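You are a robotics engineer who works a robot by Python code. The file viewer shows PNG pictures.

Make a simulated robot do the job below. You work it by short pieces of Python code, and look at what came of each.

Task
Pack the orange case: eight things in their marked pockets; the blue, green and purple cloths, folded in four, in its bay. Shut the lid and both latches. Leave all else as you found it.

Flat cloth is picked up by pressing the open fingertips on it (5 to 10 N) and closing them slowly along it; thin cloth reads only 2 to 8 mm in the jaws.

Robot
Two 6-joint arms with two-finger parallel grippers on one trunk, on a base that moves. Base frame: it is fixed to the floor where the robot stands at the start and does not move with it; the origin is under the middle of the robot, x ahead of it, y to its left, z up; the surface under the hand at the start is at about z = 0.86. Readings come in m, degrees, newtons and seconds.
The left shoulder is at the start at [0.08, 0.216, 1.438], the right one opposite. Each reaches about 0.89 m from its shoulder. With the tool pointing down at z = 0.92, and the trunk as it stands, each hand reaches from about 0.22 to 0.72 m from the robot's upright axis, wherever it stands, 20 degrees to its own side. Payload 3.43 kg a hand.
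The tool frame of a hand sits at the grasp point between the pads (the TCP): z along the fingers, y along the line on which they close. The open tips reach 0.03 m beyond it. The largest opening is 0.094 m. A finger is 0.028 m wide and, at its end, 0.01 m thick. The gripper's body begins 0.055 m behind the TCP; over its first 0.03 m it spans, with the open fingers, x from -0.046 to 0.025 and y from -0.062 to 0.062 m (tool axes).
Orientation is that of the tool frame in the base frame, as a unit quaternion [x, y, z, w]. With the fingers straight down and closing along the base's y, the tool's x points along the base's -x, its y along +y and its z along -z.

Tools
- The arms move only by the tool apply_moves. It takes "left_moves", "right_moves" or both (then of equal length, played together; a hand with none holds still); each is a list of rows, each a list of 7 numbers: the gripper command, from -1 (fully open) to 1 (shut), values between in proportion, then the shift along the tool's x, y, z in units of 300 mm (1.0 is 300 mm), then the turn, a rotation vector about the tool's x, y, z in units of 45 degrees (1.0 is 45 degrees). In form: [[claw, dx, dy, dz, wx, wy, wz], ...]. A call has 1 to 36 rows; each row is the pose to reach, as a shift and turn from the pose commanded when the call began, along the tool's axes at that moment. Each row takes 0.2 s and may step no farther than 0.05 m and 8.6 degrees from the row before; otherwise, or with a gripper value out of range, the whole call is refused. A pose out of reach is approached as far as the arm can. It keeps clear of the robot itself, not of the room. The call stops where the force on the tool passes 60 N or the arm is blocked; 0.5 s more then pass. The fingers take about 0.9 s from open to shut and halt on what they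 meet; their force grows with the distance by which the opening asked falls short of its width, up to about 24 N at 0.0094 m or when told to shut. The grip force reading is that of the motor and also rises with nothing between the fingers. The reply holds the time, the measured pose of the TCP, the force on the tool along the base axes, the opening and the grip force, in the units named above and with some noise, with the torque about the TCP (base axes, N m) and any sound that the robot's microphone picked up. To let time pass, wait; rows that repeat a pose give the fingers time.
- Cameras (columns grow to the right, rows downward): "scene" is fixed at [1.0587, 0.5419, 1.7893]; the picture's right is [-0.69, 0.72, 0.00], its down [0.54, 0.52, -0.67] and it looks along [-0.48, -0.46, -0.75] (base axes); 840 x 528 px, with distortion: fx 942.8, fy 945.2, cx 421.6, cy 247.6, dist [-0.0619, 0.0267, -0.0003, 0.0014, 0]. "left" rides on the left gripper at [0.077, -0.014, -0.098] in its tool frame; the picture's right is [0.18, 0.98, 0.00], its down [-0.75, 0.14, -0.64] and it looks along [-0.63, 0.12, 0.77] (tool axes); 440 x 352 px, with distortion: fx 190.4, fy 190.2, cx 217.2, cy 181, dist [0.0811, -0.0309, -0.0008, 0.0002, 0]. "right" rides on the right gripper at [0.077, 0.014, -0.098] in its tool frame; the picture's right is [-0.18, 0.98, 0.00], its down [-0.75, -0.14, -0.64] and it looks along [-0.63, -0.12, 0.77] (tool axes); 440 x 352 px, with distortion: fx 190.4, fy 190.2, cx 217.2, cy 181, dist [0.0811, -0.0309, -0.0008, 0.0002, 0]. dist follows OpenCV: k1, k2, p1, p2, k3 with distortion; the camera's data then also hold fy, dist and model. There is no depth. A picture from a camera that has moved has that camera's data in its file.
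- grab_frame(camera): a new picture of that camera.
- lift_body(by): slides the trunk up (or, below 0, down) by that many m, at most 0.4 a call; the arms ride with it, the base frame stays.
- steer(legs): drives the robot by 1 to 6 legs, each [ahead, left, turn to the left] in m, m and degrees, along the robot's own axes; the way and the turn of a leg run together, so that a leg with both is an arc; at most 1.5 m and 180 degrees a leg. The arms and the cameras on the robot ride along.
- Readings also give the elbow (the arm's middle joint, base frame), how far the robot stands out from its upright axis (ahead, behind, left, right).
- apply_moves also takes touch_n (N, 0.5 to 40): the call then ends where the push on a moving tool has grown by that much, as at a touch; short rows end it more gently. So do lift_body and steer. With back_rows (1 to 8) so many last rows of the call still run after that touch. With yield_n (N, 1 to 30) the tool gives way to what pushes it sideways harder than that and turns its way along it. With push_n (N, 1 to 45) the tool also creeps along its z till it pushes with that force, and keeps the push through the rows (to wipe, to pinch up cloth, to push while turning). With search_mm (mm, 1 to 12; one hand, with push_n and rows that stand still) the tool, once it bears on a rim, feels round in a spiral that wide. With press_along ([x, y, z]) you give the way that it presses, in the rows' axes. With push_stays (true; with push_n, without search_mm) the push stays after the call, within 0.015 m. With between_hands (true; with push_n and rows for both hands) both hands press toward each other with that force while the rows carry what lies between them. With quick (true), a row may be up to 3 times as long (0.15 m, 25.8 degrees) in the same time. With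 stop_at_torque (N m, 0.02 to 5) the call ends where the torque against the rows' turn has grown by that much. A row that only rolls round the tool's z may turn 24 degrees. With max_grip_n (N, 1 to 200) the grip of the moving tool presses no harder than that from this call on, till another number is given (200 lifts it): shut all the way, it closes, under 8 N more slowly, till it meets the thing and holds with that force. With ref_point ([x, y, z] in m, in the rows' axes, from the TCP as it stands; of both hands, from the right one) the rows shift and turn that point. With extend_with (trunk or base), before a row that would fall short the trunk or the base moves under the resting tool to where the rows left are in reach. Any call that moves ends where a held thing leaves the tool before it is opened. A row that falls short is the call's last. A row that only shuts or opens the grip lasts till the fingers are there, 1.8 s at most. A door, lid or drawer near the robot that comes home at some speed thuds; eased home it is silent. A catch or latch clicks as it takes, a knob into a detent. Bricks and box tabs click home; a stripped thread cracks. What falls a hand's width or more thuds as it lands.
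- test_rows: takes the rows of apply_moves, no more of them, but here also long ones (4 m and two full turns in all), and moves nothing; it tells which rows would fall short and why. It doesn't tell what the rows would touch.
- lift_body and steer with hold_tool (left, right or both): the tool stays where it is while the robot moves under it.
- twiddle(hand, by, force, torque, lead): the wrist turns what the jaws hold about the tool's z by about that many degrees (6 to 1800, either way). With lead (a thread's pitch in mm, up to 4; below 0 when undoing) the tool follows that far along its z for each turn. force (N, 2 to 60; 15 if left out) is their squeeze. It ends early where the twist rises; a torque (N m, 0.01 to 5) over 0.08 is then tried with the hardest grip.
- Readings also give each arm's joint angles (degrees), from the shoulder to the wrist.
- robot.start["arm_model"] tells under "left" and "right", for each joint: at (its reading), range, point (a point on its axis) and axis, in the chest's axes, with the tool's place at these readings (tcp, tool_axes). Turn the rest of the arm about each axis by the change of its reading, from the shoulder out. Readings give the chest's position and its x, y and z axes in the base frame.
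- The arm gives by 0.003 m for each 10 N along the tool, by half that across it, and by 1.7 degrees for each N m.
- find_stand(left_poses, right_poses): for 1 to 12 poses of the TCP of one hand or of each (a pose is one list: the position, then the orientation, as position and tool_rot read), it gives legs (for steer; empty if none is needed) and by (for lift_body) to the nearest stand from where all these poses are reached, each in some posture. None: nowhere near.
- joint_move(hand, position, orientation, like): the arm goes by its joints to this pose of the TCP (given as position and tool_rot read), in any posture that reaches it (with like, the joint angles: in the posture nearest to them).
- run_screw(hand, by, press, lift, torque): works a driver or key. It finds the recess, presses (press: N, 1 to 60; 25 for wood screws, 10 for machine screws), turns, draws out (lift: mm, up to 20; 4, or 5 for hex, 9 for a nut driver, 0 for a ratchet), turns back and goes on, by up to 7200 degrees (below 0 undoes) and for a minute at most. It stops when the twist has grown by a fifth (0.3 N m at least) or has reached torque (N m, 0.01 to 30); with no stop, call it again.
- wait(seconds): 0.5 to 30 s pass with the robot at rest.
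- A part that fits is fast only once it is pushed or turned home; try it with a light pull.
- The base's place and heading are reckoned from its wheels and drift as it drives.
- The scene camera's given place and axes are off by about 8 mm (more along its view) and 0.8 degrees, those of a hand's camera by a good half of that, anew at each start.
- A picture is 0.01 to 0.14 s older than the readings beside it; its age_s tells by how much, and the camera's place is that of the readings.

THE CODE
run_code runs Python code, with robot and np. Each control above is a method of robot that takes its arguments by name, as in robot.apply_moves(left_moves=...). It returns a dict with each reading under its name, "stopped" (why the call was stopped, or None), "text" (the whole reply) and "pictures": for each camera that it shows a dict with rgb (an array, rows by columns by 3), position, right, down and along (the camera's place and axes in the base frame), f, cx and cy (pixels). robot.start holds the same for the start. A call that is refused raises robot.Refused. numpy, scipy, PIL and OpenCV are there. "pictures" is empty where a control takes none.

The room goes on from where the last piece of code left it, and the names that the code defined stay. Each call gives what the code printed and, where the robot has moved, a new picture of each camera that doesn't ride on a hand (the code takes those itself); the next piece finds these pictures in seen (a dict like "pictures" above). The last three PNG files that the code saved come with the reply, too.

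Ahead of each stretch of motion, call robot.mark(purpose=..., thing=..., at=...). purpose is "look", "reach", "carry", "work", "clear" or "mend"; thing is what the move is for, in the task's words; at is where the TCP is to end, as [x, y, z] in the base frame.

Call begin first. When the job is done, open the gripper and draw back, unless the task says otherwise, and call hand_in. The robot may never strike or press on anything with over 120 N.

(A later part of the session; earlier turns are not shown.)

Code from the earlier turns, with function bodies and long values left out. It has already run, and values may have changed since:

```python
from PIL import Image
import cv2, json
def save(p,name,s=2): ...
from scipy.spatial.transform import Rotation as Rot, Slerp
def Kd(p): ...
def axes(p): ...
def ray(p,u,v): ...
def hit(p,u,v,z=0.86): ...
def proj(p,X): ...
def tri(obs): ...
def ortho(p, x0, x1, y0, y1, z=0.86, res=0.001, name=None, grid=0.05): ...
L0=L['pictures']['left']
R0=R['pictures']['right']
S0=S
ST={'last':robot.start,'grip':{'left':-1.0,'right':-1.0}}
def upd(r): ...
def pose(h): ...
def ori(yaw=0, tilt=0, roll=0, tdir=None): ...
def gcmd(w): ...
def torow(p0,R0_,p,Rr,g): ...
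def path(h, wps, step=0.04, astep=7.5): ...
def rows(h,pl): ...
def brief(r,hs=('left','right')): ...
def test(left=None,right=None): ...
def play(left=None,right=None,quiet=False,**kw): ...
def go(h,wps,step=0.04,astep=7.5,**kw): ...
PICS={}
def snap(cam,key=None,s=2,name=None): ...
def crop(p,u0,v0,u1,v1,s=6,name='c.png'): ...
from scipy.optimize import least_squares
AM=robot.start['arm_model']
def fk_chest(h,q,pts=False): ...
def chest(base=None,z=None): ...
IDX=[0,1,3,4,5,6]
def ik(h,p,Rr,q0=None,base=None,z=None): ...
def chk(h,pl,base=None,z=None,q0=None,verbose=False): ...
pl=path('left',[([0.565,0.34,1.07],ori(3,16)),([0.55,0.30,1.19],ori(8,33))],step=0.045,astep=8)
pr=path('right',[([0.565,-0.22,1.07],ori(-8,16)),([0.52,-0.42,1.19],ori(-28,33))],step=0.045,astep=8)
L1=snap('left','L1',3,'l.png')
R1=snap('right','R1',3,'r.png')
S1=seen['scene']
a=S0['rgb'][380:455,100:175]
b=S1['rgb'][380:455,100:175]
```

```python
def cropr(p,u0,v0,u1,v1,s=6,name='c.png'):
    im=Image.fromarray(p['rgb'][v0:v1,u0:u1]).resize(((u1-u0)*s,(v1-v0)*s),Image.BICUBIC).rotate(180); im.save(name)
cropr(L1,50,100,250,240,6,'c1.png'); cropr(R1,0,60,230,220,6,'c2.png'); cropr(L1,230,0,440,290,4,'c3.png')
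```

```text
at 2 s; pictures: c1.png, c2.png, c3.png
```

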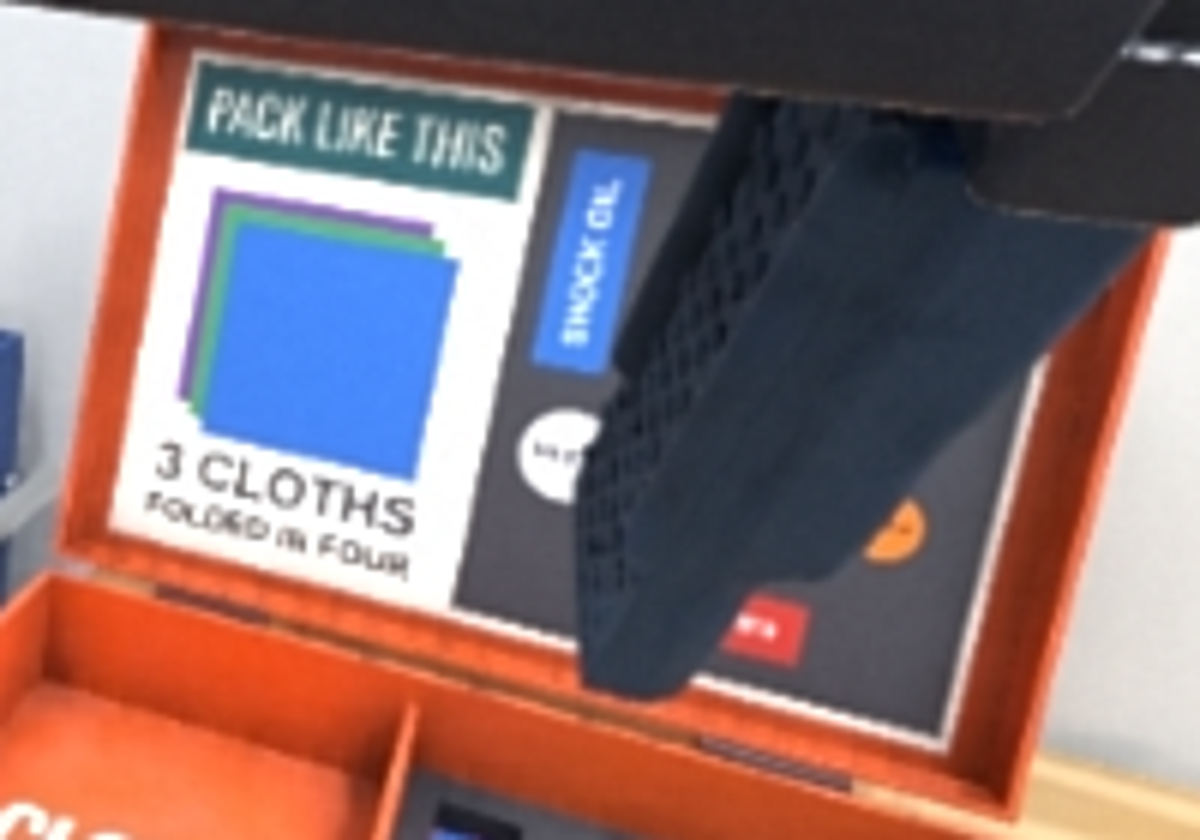

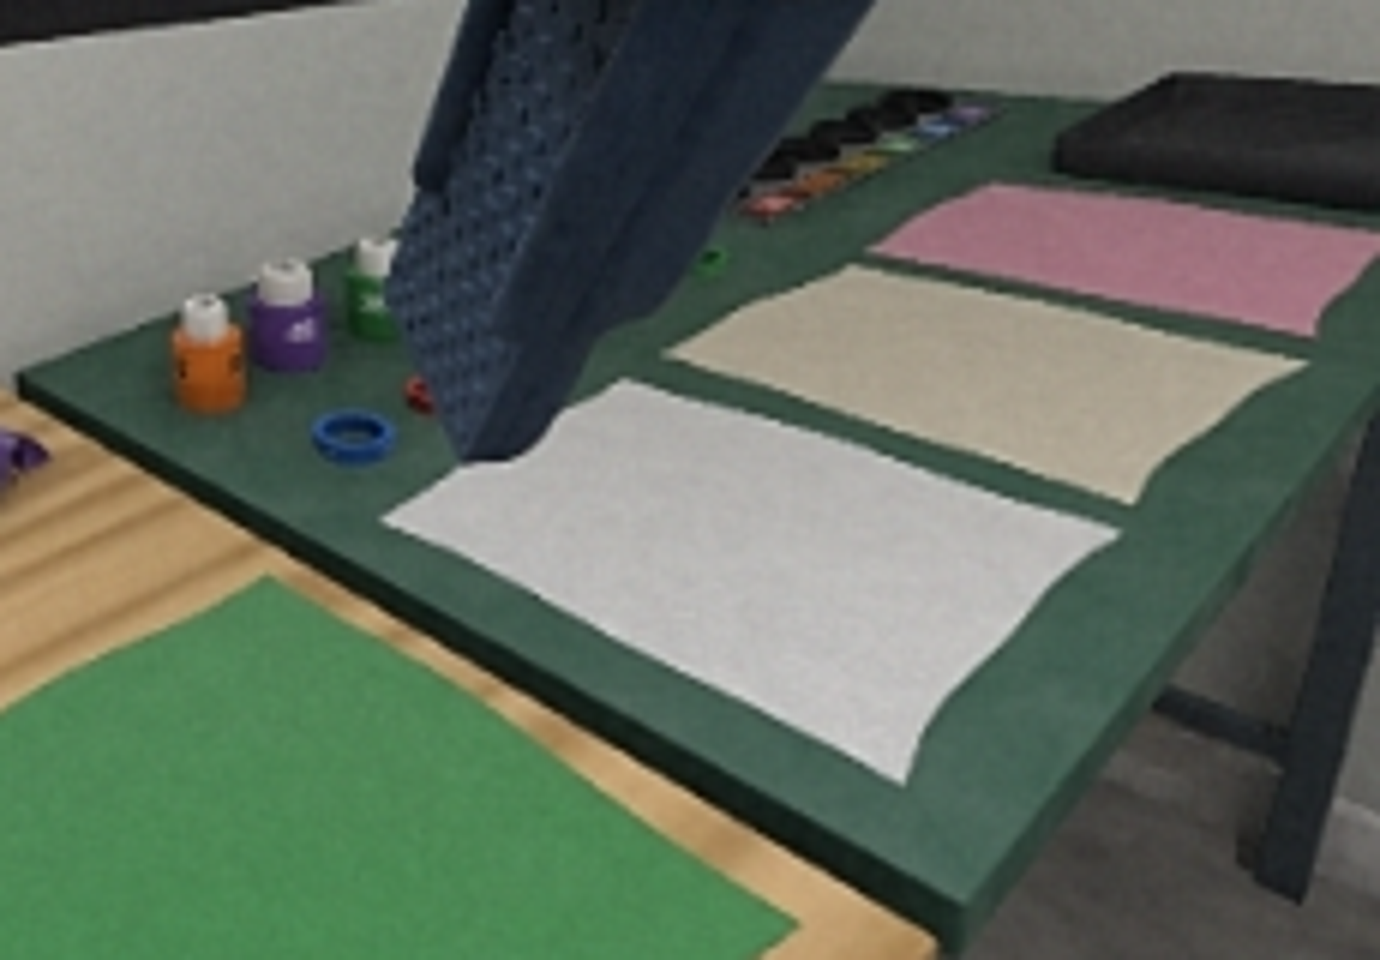

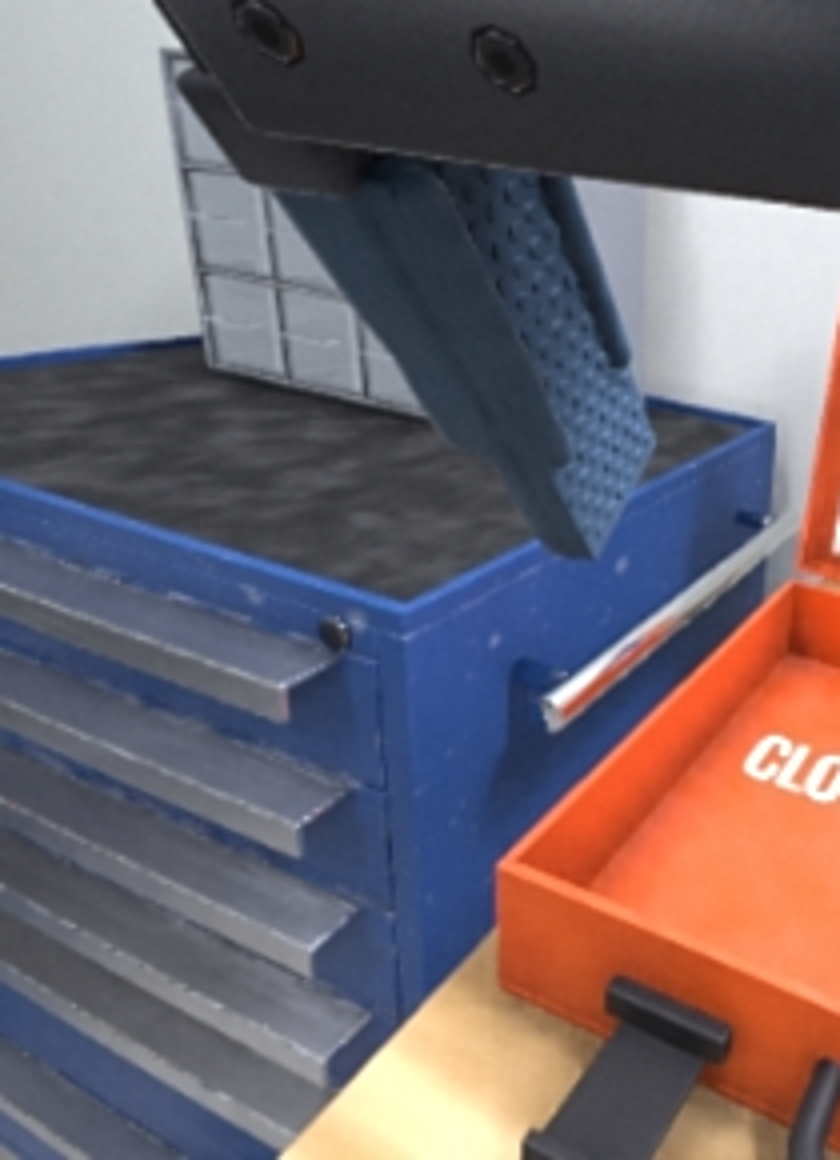

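```python
print('leg',hit(S1,329,80,0.0))
print('green leg',hit(R1,230-1290/6,220-900/6,0.0), hit(R1,230-1290/6,220-900/6,0.0))
for z in (0.2,0.25,0.3): print(z,'base',hit(S1,445,320,z),hit(S1,620,472,z),hit(S1,710,400,z),hit(S1,625,397,z),hit(S1,482,332,z),hit(S1,566,438,z))
ortho(S1,-1.0,1.0,-1.6,0.6,z=0.0,res=0.002,name='o1.png',grid=0.2)
cropr(R1,240,0,440,160,6,'c2.png')
crop(S1,0,0,420,140,3,'c3.png')
```

```text
leg [-0.3896 -1.2336  0.    ]
green leg [ 0.5214 -1.9403  0.    ] [ 0.5214 -1.9403  0.    ]
0.2 base [ 0.1488 -0.261   0.2   ] [0.1841 0.2184 0.2   ] [-0.0685  0.2549  0.2   ] [0.0424 0.1277 0.2   ] [ 0.1183 -0.1836  0.2   ] [0.1965 0.1    0.2   ]
0.25 base [ 0.1774 -0.2357  0.25  ] [0.2116 0.2285 0.25  ] [-0.033   0.2639  0.25  ] [0.0743 0.1408 0.25  ] [ 0.1479 -0.1608  0.25  ] [0.2236 0.1139 0.25  ]
0.3 base [ 0.206  -0.2104  0.3   ] [0.2391 0.2387 0.3   ] [0.0024 0.273  0.3   ] [0.1063 0.1538 0.3   ] [ 0.1775 -0.138   0.3   ] [0.2507 0.1278 0.3   ]
at 2 s; pictures: o1.png, c2.png, c3.png
```

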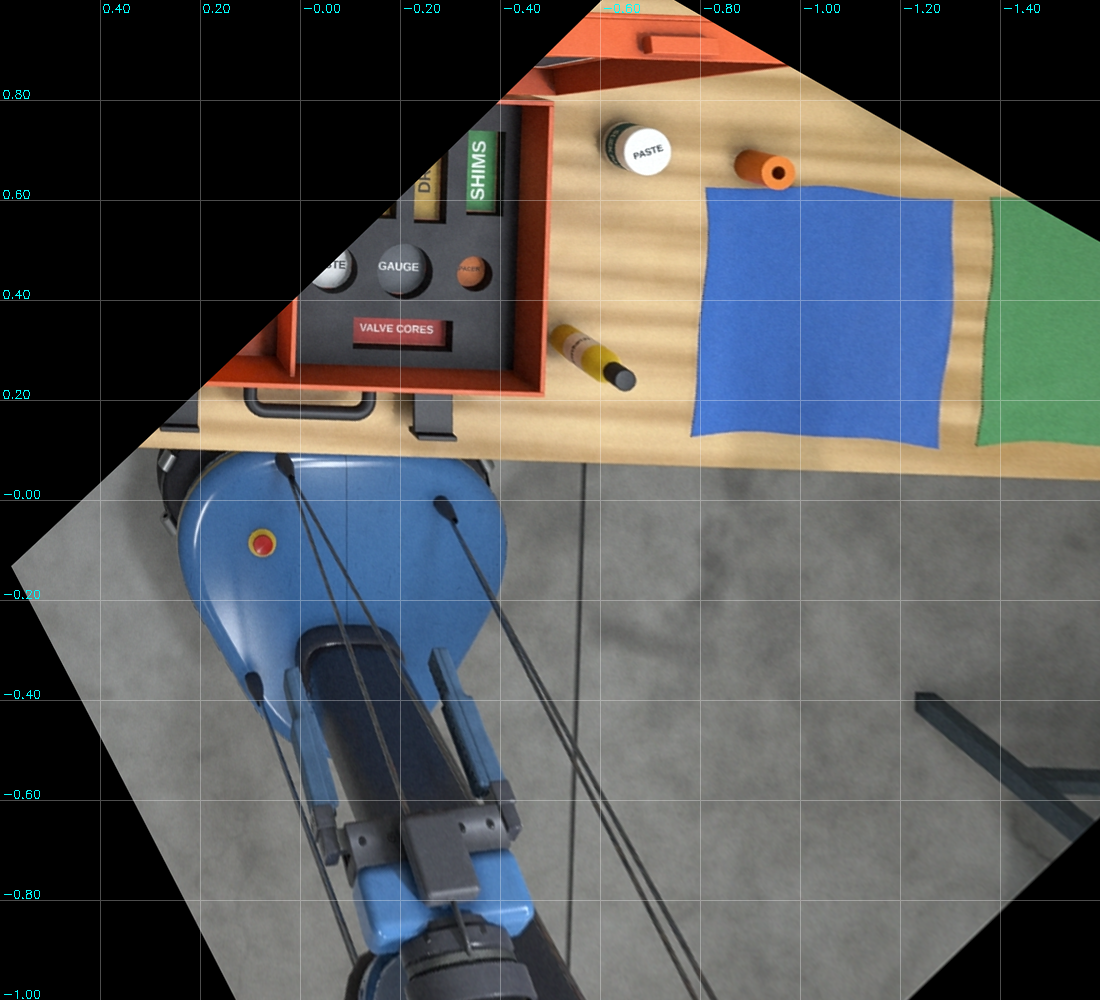

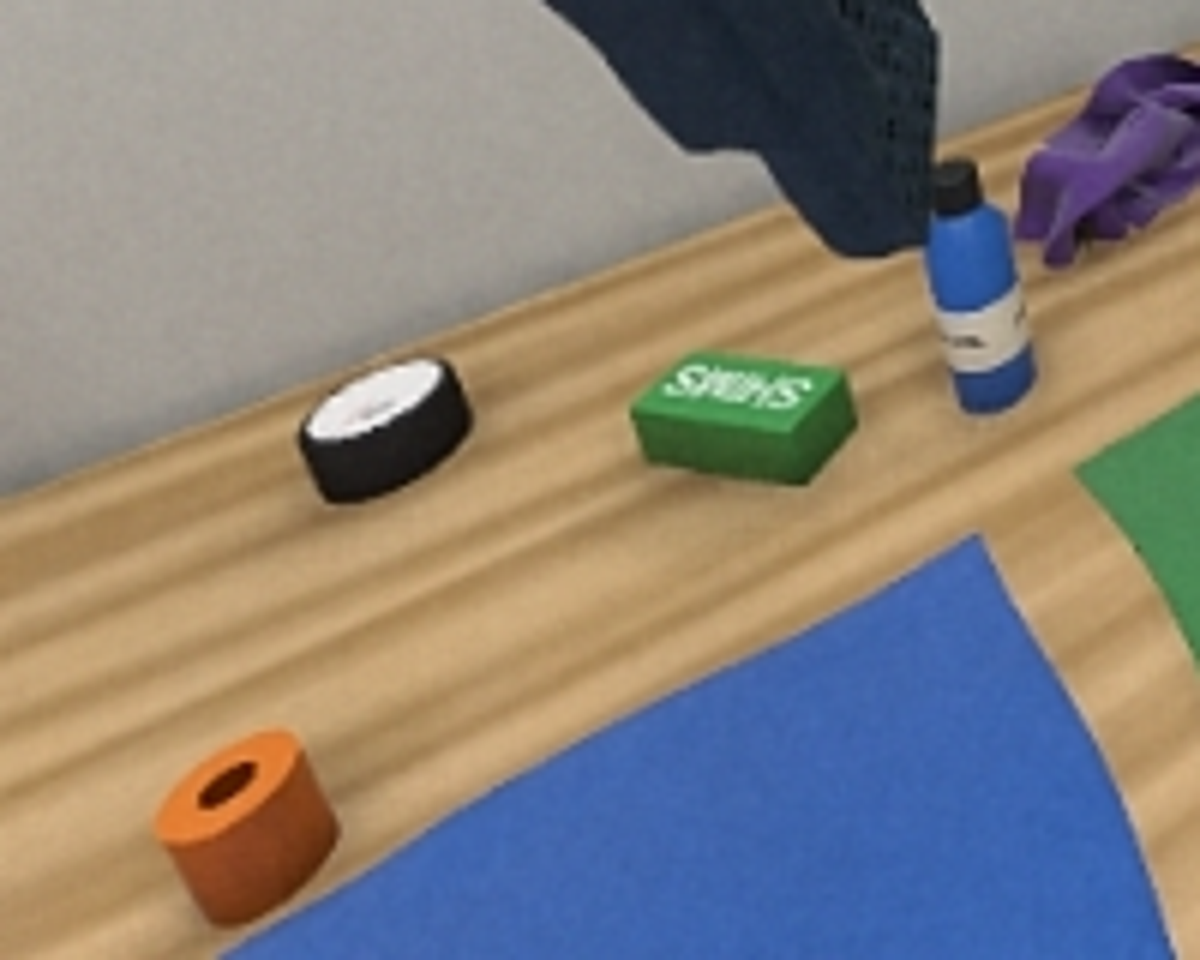

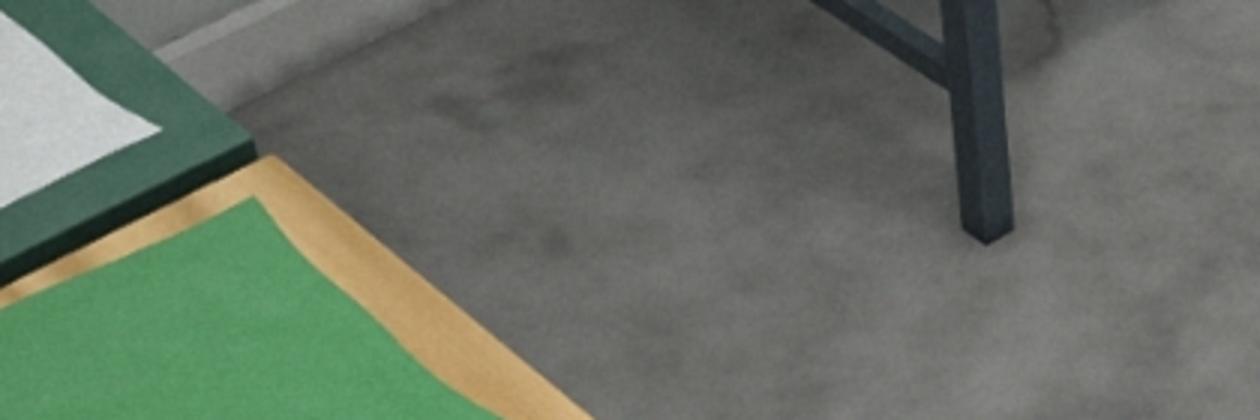

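```python
def arc(h,az0,az1,r,z,tilt,n,dy0=0,dy1=0):
    sh=np.array([0.08,0.216 if h=='left' else -0.216]); out=[]
    for i in range(1,n+1):
        t=i/n; a=az0+(az1-az0)*t
        out.append(([sh[0]+r*np.cos(np.radians(a)),sh[1]+r*np.sin(np.radians(a)),z],ori(a+dy0+(dy1-dy0)*t,tilt,tdir=a)))
    return out
pr=path('right',arc('right',-25,-100,0.485,1.19,37,15,0,-15),step=0.049,astep=8.4)
chk('right',pr)
robot.mark(purpose='look',thing='the drift and the valve cores',at=list(map(float,pr[-1][0])))
play(right=pr)
R2=snap('right','R2'); cropr(R2,0,0,440,260,3,'r.png')
```

```text
right rows 15 max err 0.0000 at 12 qmin [  30.   19.    0.  127.    0. -110.    1.] qmax [ 100.   20.    0.  127.    0. -110.   15.]
t=6.0 stopped=None
 right p=[-0.0052, -0.693, 1.1911] q=[0.8, 0.509, -0.213, 0.235] F=[-0.7, 0.3, 0.1] open=0.094 gf=0.0 j=[100.3, 19.6, 0.0, 127.2, 0.4, -109.9, 15.0]
  >right joints allow a turn about the tool's z of: [150.0, -180.0]
at 6 s; pictures: scene, r.png
```

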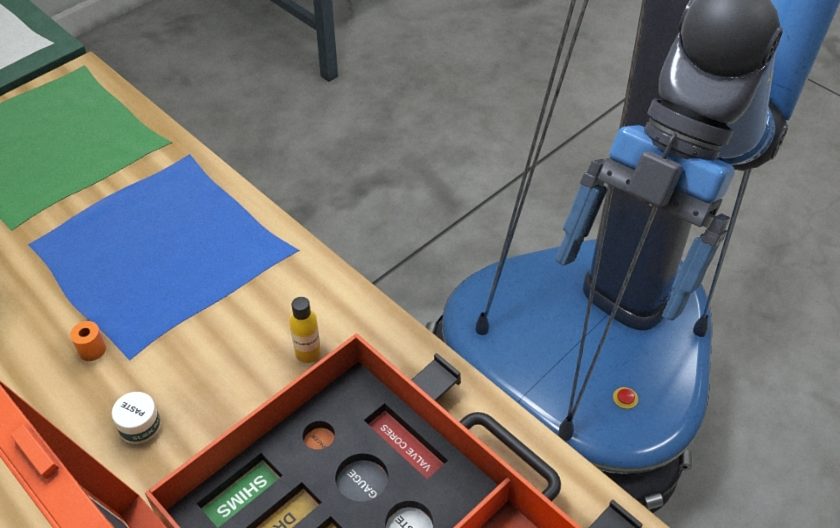

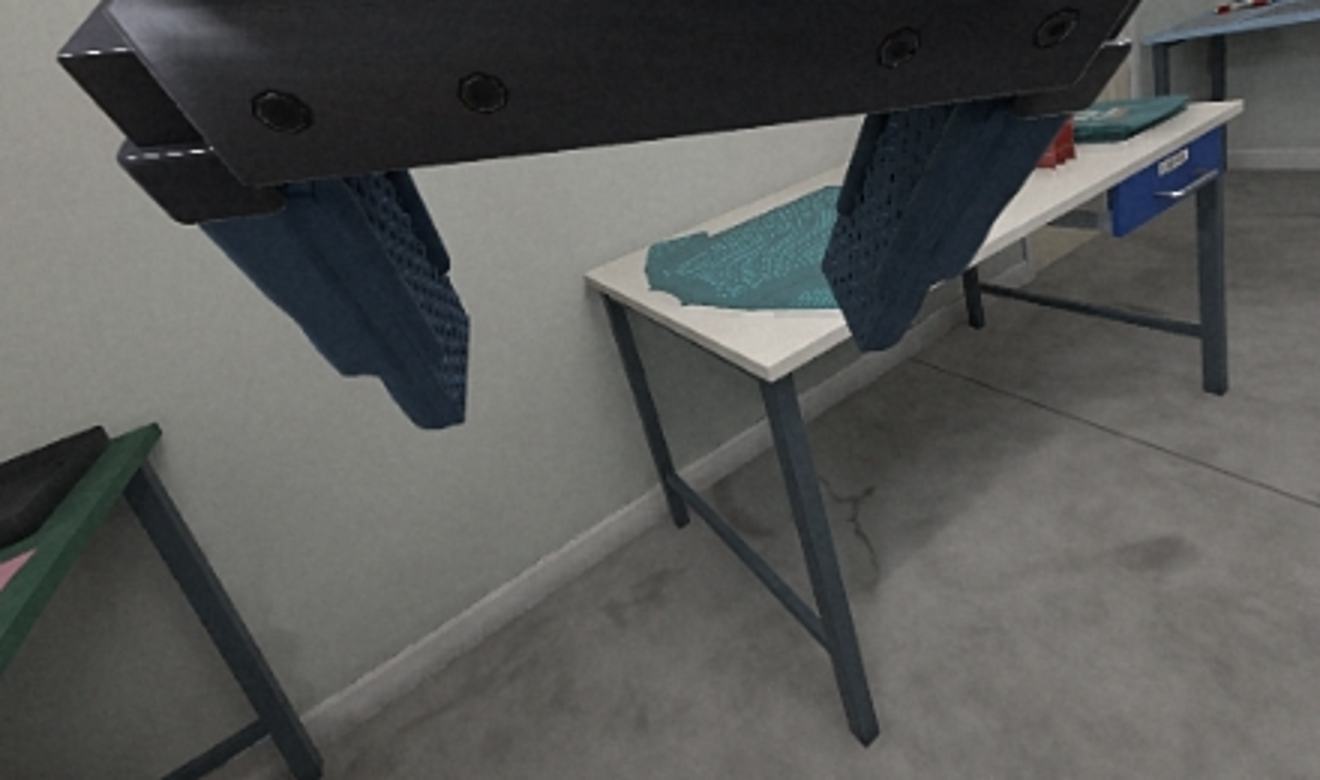

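```python
R2b=[snap('right') for i in range(6)]
avg=dict(R2); avg['rgb']=np.mean([p['rgb'] for p in R2b+[R2]],0).astype(np.uint8)
cropr(avg,0,170,120,270,10,'c1.png'); cropr(avg,0,0,440,352,3,'c2.png')
for n,(u,v) in dict(corner1=(770,380),corner2=(1243,103),corner3=(586,275)).items():
    print(n,[hit(R2,440-u/3,260-v/3,z) for z in (0.76,0.86)])
print('legs',hit(R2,440-867/3,260-742/3,0),hit(R2,440-1215/3,260-393/3,0))
```

```text
corner1 [array([-0.3737, -1.2294,  0.76  ]), array([-0.2835, -1.0917,  0.86  ])]
corner2 [array([-1.9253, -1.2039,  0.76  ]), array([-1.5028, -1.0717,  0.86  ])]
corner3 [array([-0.4196, -2.0788,  0.76  ]), array([-0.3196, -1.7593,  0.86  ])]
legs [-0.3897 -1.2414  0.    ] [-1.7513 -1.2111  0.    ]
at 6 s; pictures: c1.png, c2.png
```

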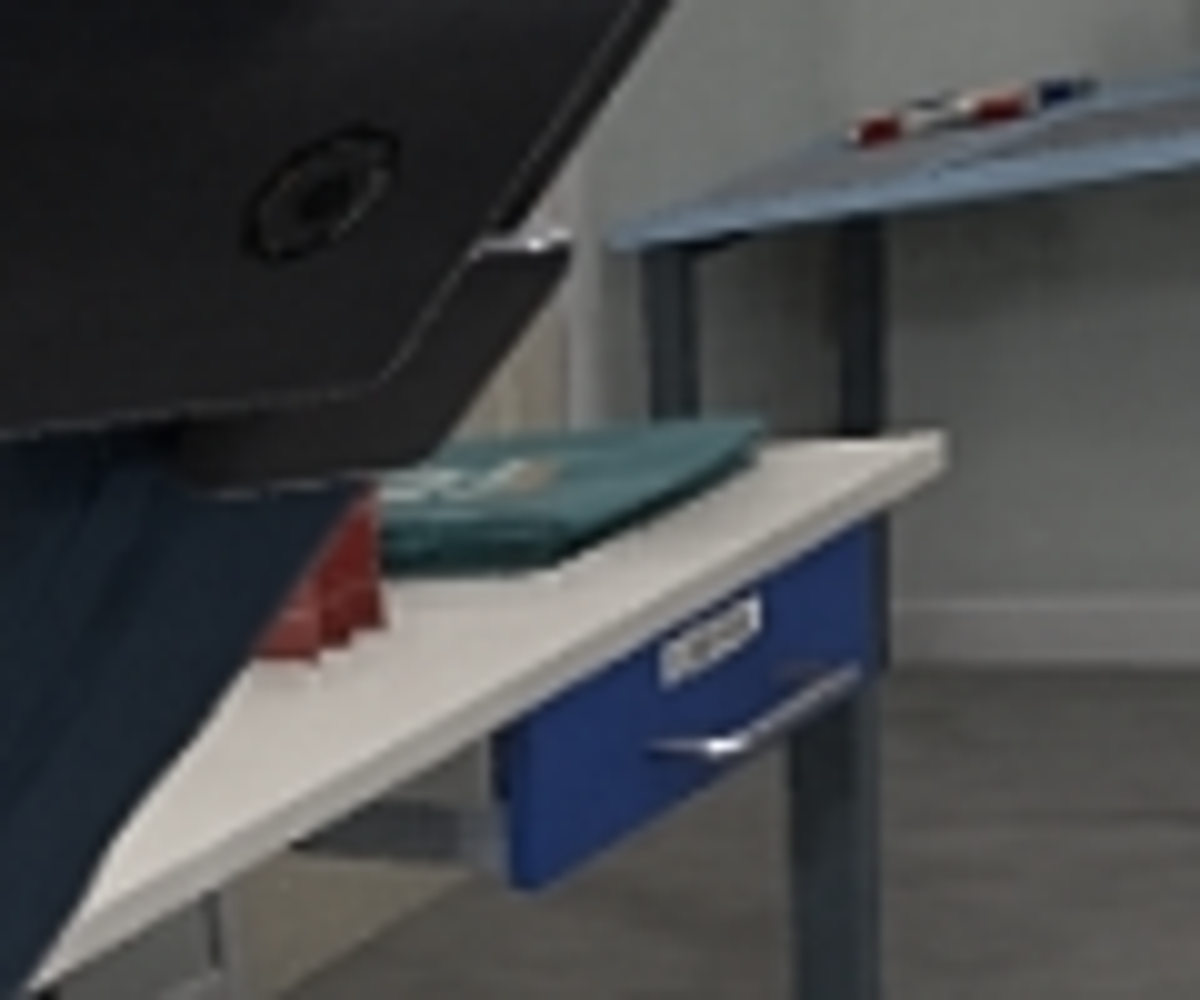

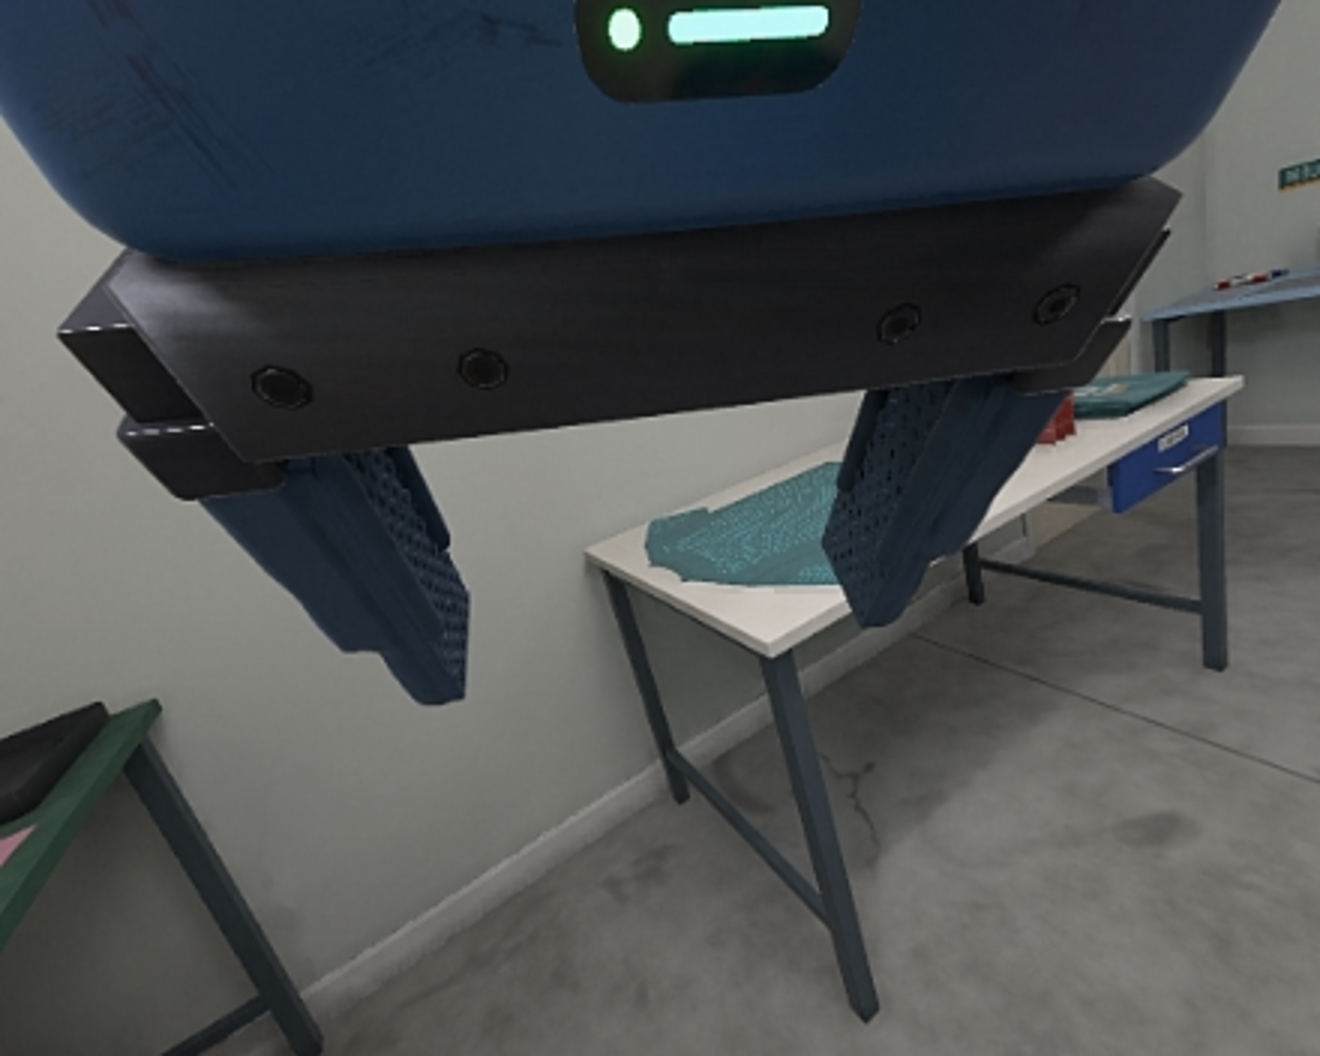

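```python
robot.mark(purpose='look',thing='the drift and the valve cores',at=[0.563,-0.174,1.19])
pr=path('right',arc('right',-100,-52,0.485,1.19,37,10,-15,0),step=0.049,astep=8.4)
play(right=pr)
R3=snap('right','R3'); cropr(R3,0,0,440,260,3,'r1.png')
pr=path('right',arc('right',-52,-5,0.485,1.19,34,9,0,0),step=0.049,astep=8.4)
play(right=pr)
R4=snap('right','R4'); cropr(R4,0,0,440,260,3,'r2.png')
```

```text
t=8.6 stopped=None
 right p=[0.3792, -0.5991, 1.1888] q=[0.415, 0.853, -0.142, 0.284] F=[-1.2, -2.0, 1.1] open=0.094 gf=0.0 j=[51.9, 19.5, 0.0, 126.9, -0.4, -109.2, -0.2]
  >right joints allow a turn about the tool's z of: [170.0, -170.0]
t=10.9 stopped=None
 right p=[0.5629, -0.2565, 1.19] q=[0.045, 0.955, -0.016, 0.293] F=[-0.7, -3.8, -3.7] open=0.094 gf=0.1 j=[4.7, 21.2, 0.0, 125.8, -0.6, -112.9, 0.3]
  >right joints allow a turn about the tool's z of: [170.0, -170.0]
at 11 s; pictures: scene, r1.png, r2.png
```

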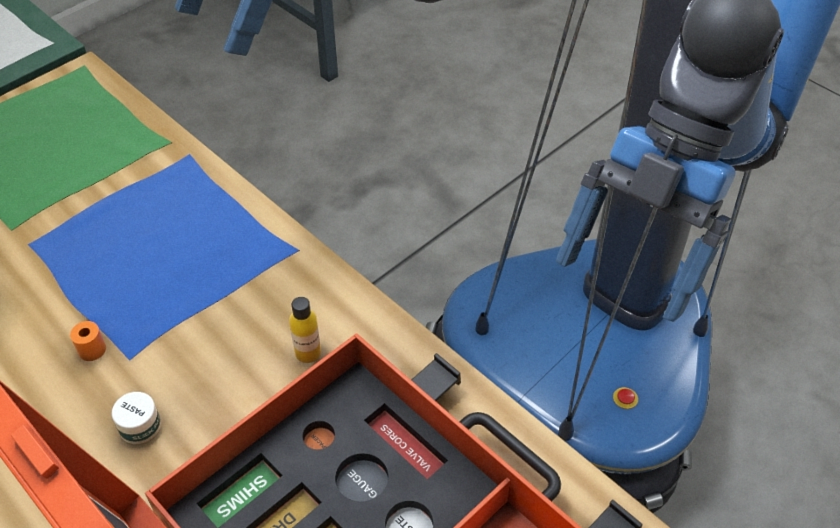

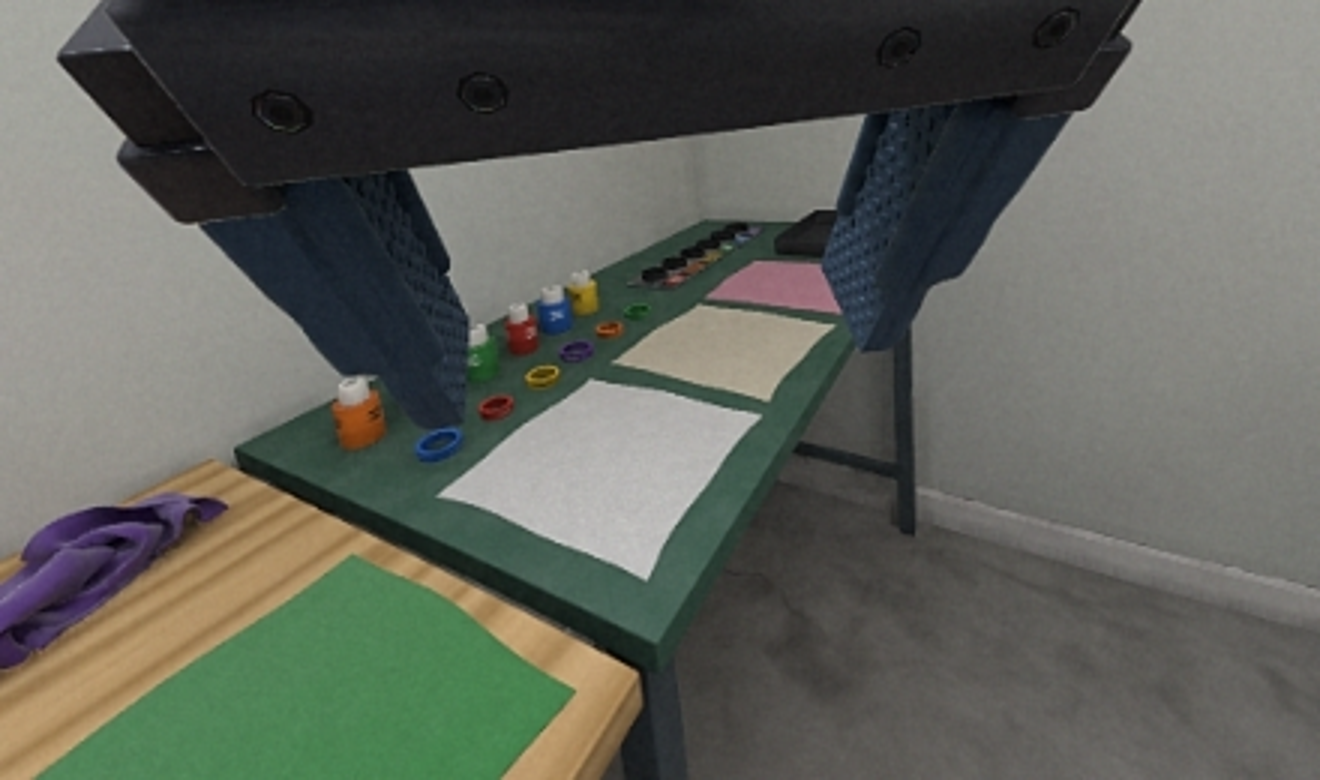

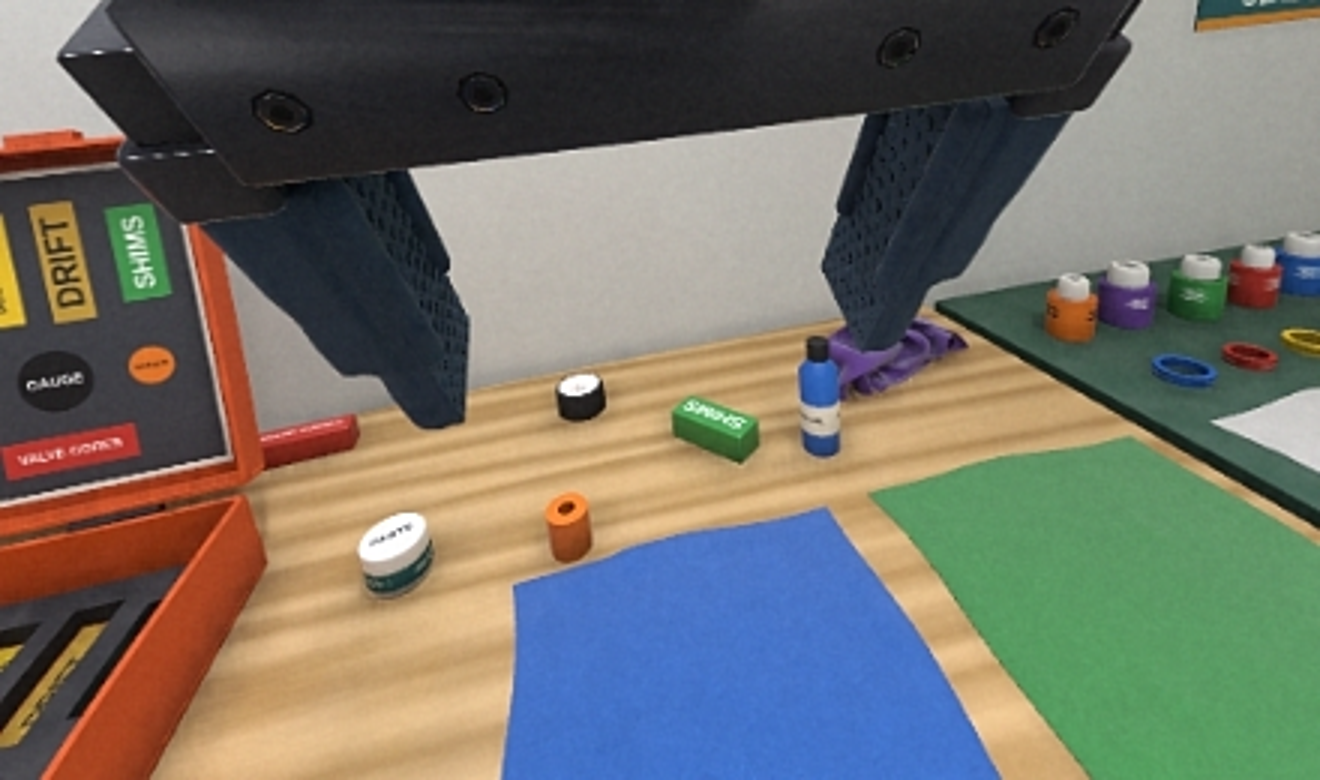

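```python
def snapn(cam,key=None,n=4):
    ps=[robot.grab_frame(camera=cam)['pictures'][cam] for i in range(n)]
    a=dict(ps[-1]); a['rgb']=(np.mean([p['rgb'] for p in ps],0)+0.5).astype(np.uint8)
    a['position']=np.mean([p['position'] for p in ps],0)
    if key: PICS[key]=a
    return a
R4=snapn('right','R4')
ortho(R4,0.65,1.25,-0.8,0.3,name='o1.png',res=0.0008)
cropr(R4,290,40,440,240,6,'c1.png')
L1=snapn('left','L1')
cropr(L1,40,80,260,170,6,'c2.png')
```

```text
at 11 s; pictures: o1.png, c1.png, c2.png
```

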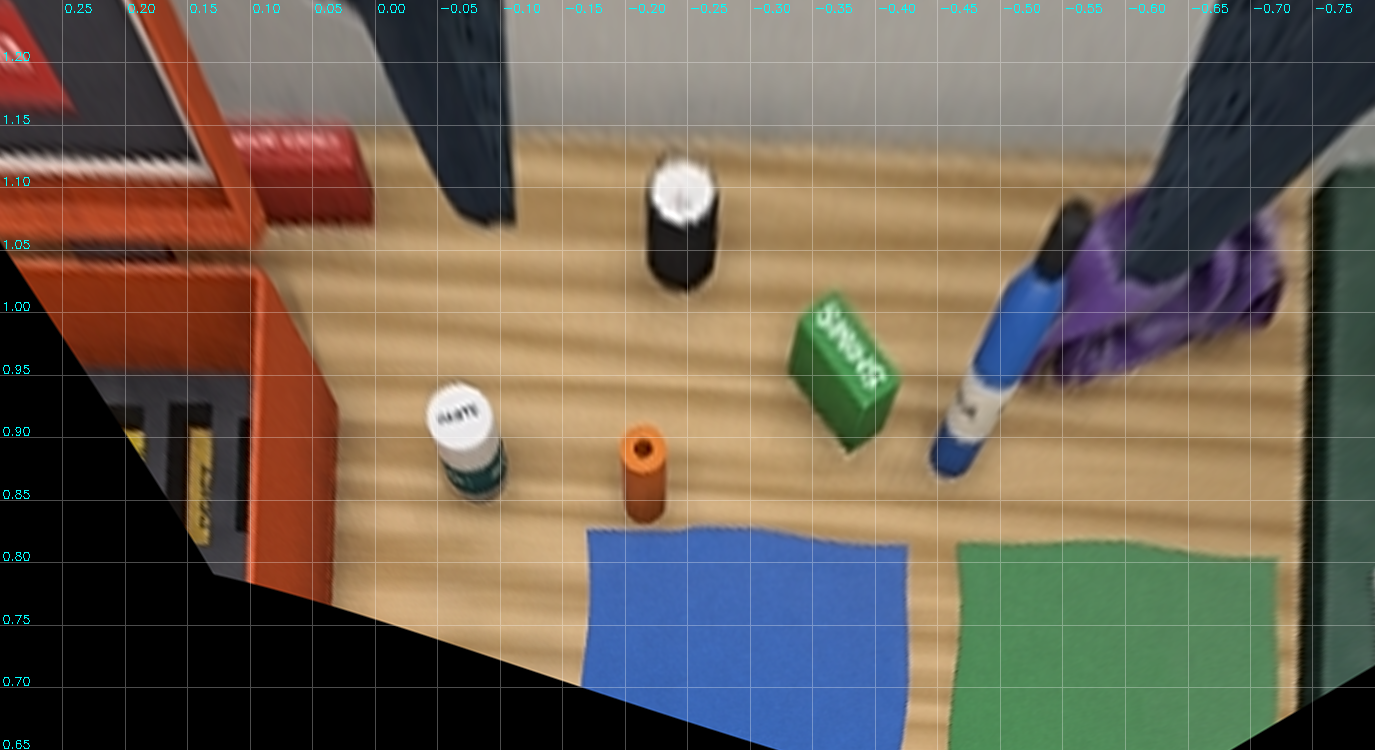

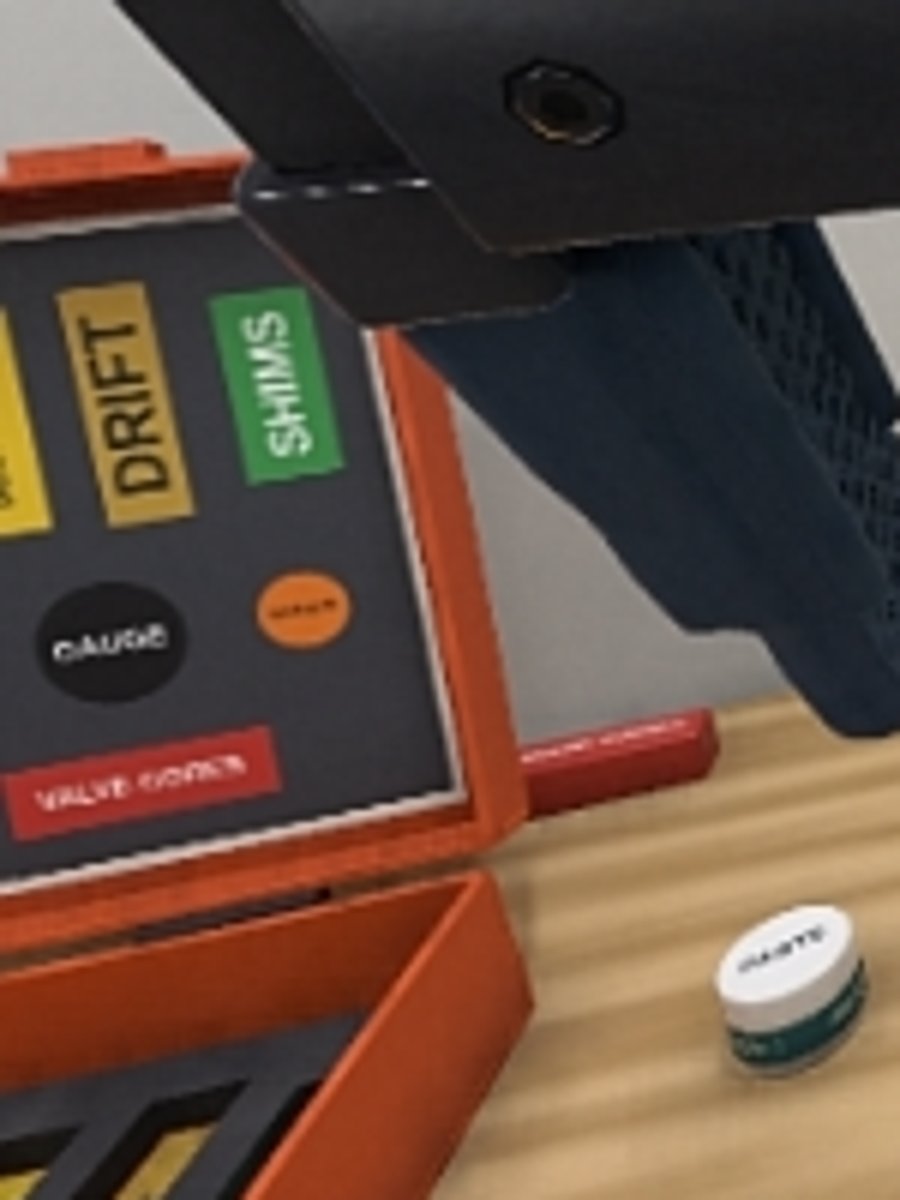

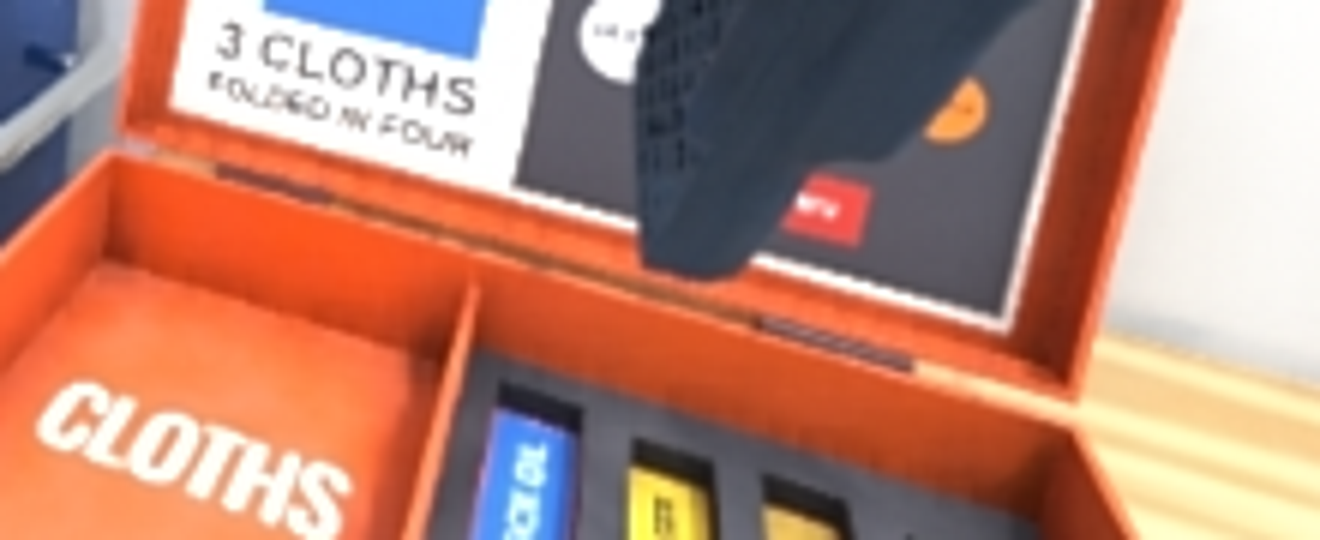

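```python
S2=snapn('scene','S2',6)
PICS.update(L0=L0,R0=R0)
def sheet(items,name='c.png',w=12,s=8,cols=7):
    # items: (label,pic,(u,v)) -> zoomed tiles with a cross at the given place
    T=[]
    for lab,p,(u,v) in items:
        n=(2*w+1)*s
        M=np.array([[1/s,0,u-(n-1)/2/s],[0,1/s,v-(n-1)/2/s]])
        t=cv2.warpAffine(p['rgb'],M,(n,n),flags=cv2.INTER_CUBIC|cv2.WARP_INVERSE_MAP)
        c=n//2
        for a,b in (((c-14,c),(c-5,c)),((c+5,c),(c+14,c)),((c,c-14),(c,c-5)),((c,c+5),(c,c+14))): cv2.line(t,a,b,(255,0,255),1)
        cv2.putText(t,lab,(2,12),0,0.45,(255,255,255),1); cv2.rectangle(t,(0,0),(n-1,n-1),(0,0,0),1); T.append(t)
    while len(T)%cols: T.append(np.zeros_like(T[0]))
    Image.fromarray(np.vstack([np.hstack(T[i:i+cols]) for i in range(0,len(T),cols)])).save(name)
def gcrop(p,u0,v0,u1,v1,s=6,name='c.png',step=10,marks=None,gamma=1.0):
    im=cv2.resize(p['rgb'][v0:v1,u0:u1],None,fx=s,fy=s,interpolation=cv2.INTER_CUBIC)
    if gamma!=1: im=(255*(im/255.)**gamma).astype(np.uint8)
    im=np.ascontiguousarray(im)
    for u in range(-(-u0//step)*step,u1,step):
        x=int((u-u0+0.5)*s); cv2.line(im,(x,0),(x,6),(255,255,0),1); cv2.putText(im,str(u),(x-10,18),0,0.35,(255,255,0),1)
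    for v in range(-(-v0//step)*step,v1,step):
        y=int((v-v0+0.5)*s); cv2.line(im,(0,y),(6,y),(255,255,0),1); cv2.putText(im,str(v),(8,y+4),0,0.35,(255,255,0),1)
    if marks is not None:
        for u,v in marks: cv2.circle(im,(int(round((u-u0+0.5)*s-0.5)),int(round((v-v0+0.5)*s-0.5))),1,(255,0,255),-1)
    Image.fromarray(im).save(name)
gcrop(S2,140,320,580,528,3,'c1.png',20,gamma=0.7)
gcrop(L1,20,0,330,155,5,'c2.png',10,gamma=0.8)
```

```text
at 11 s; pictures: c1.png, c2.png
```

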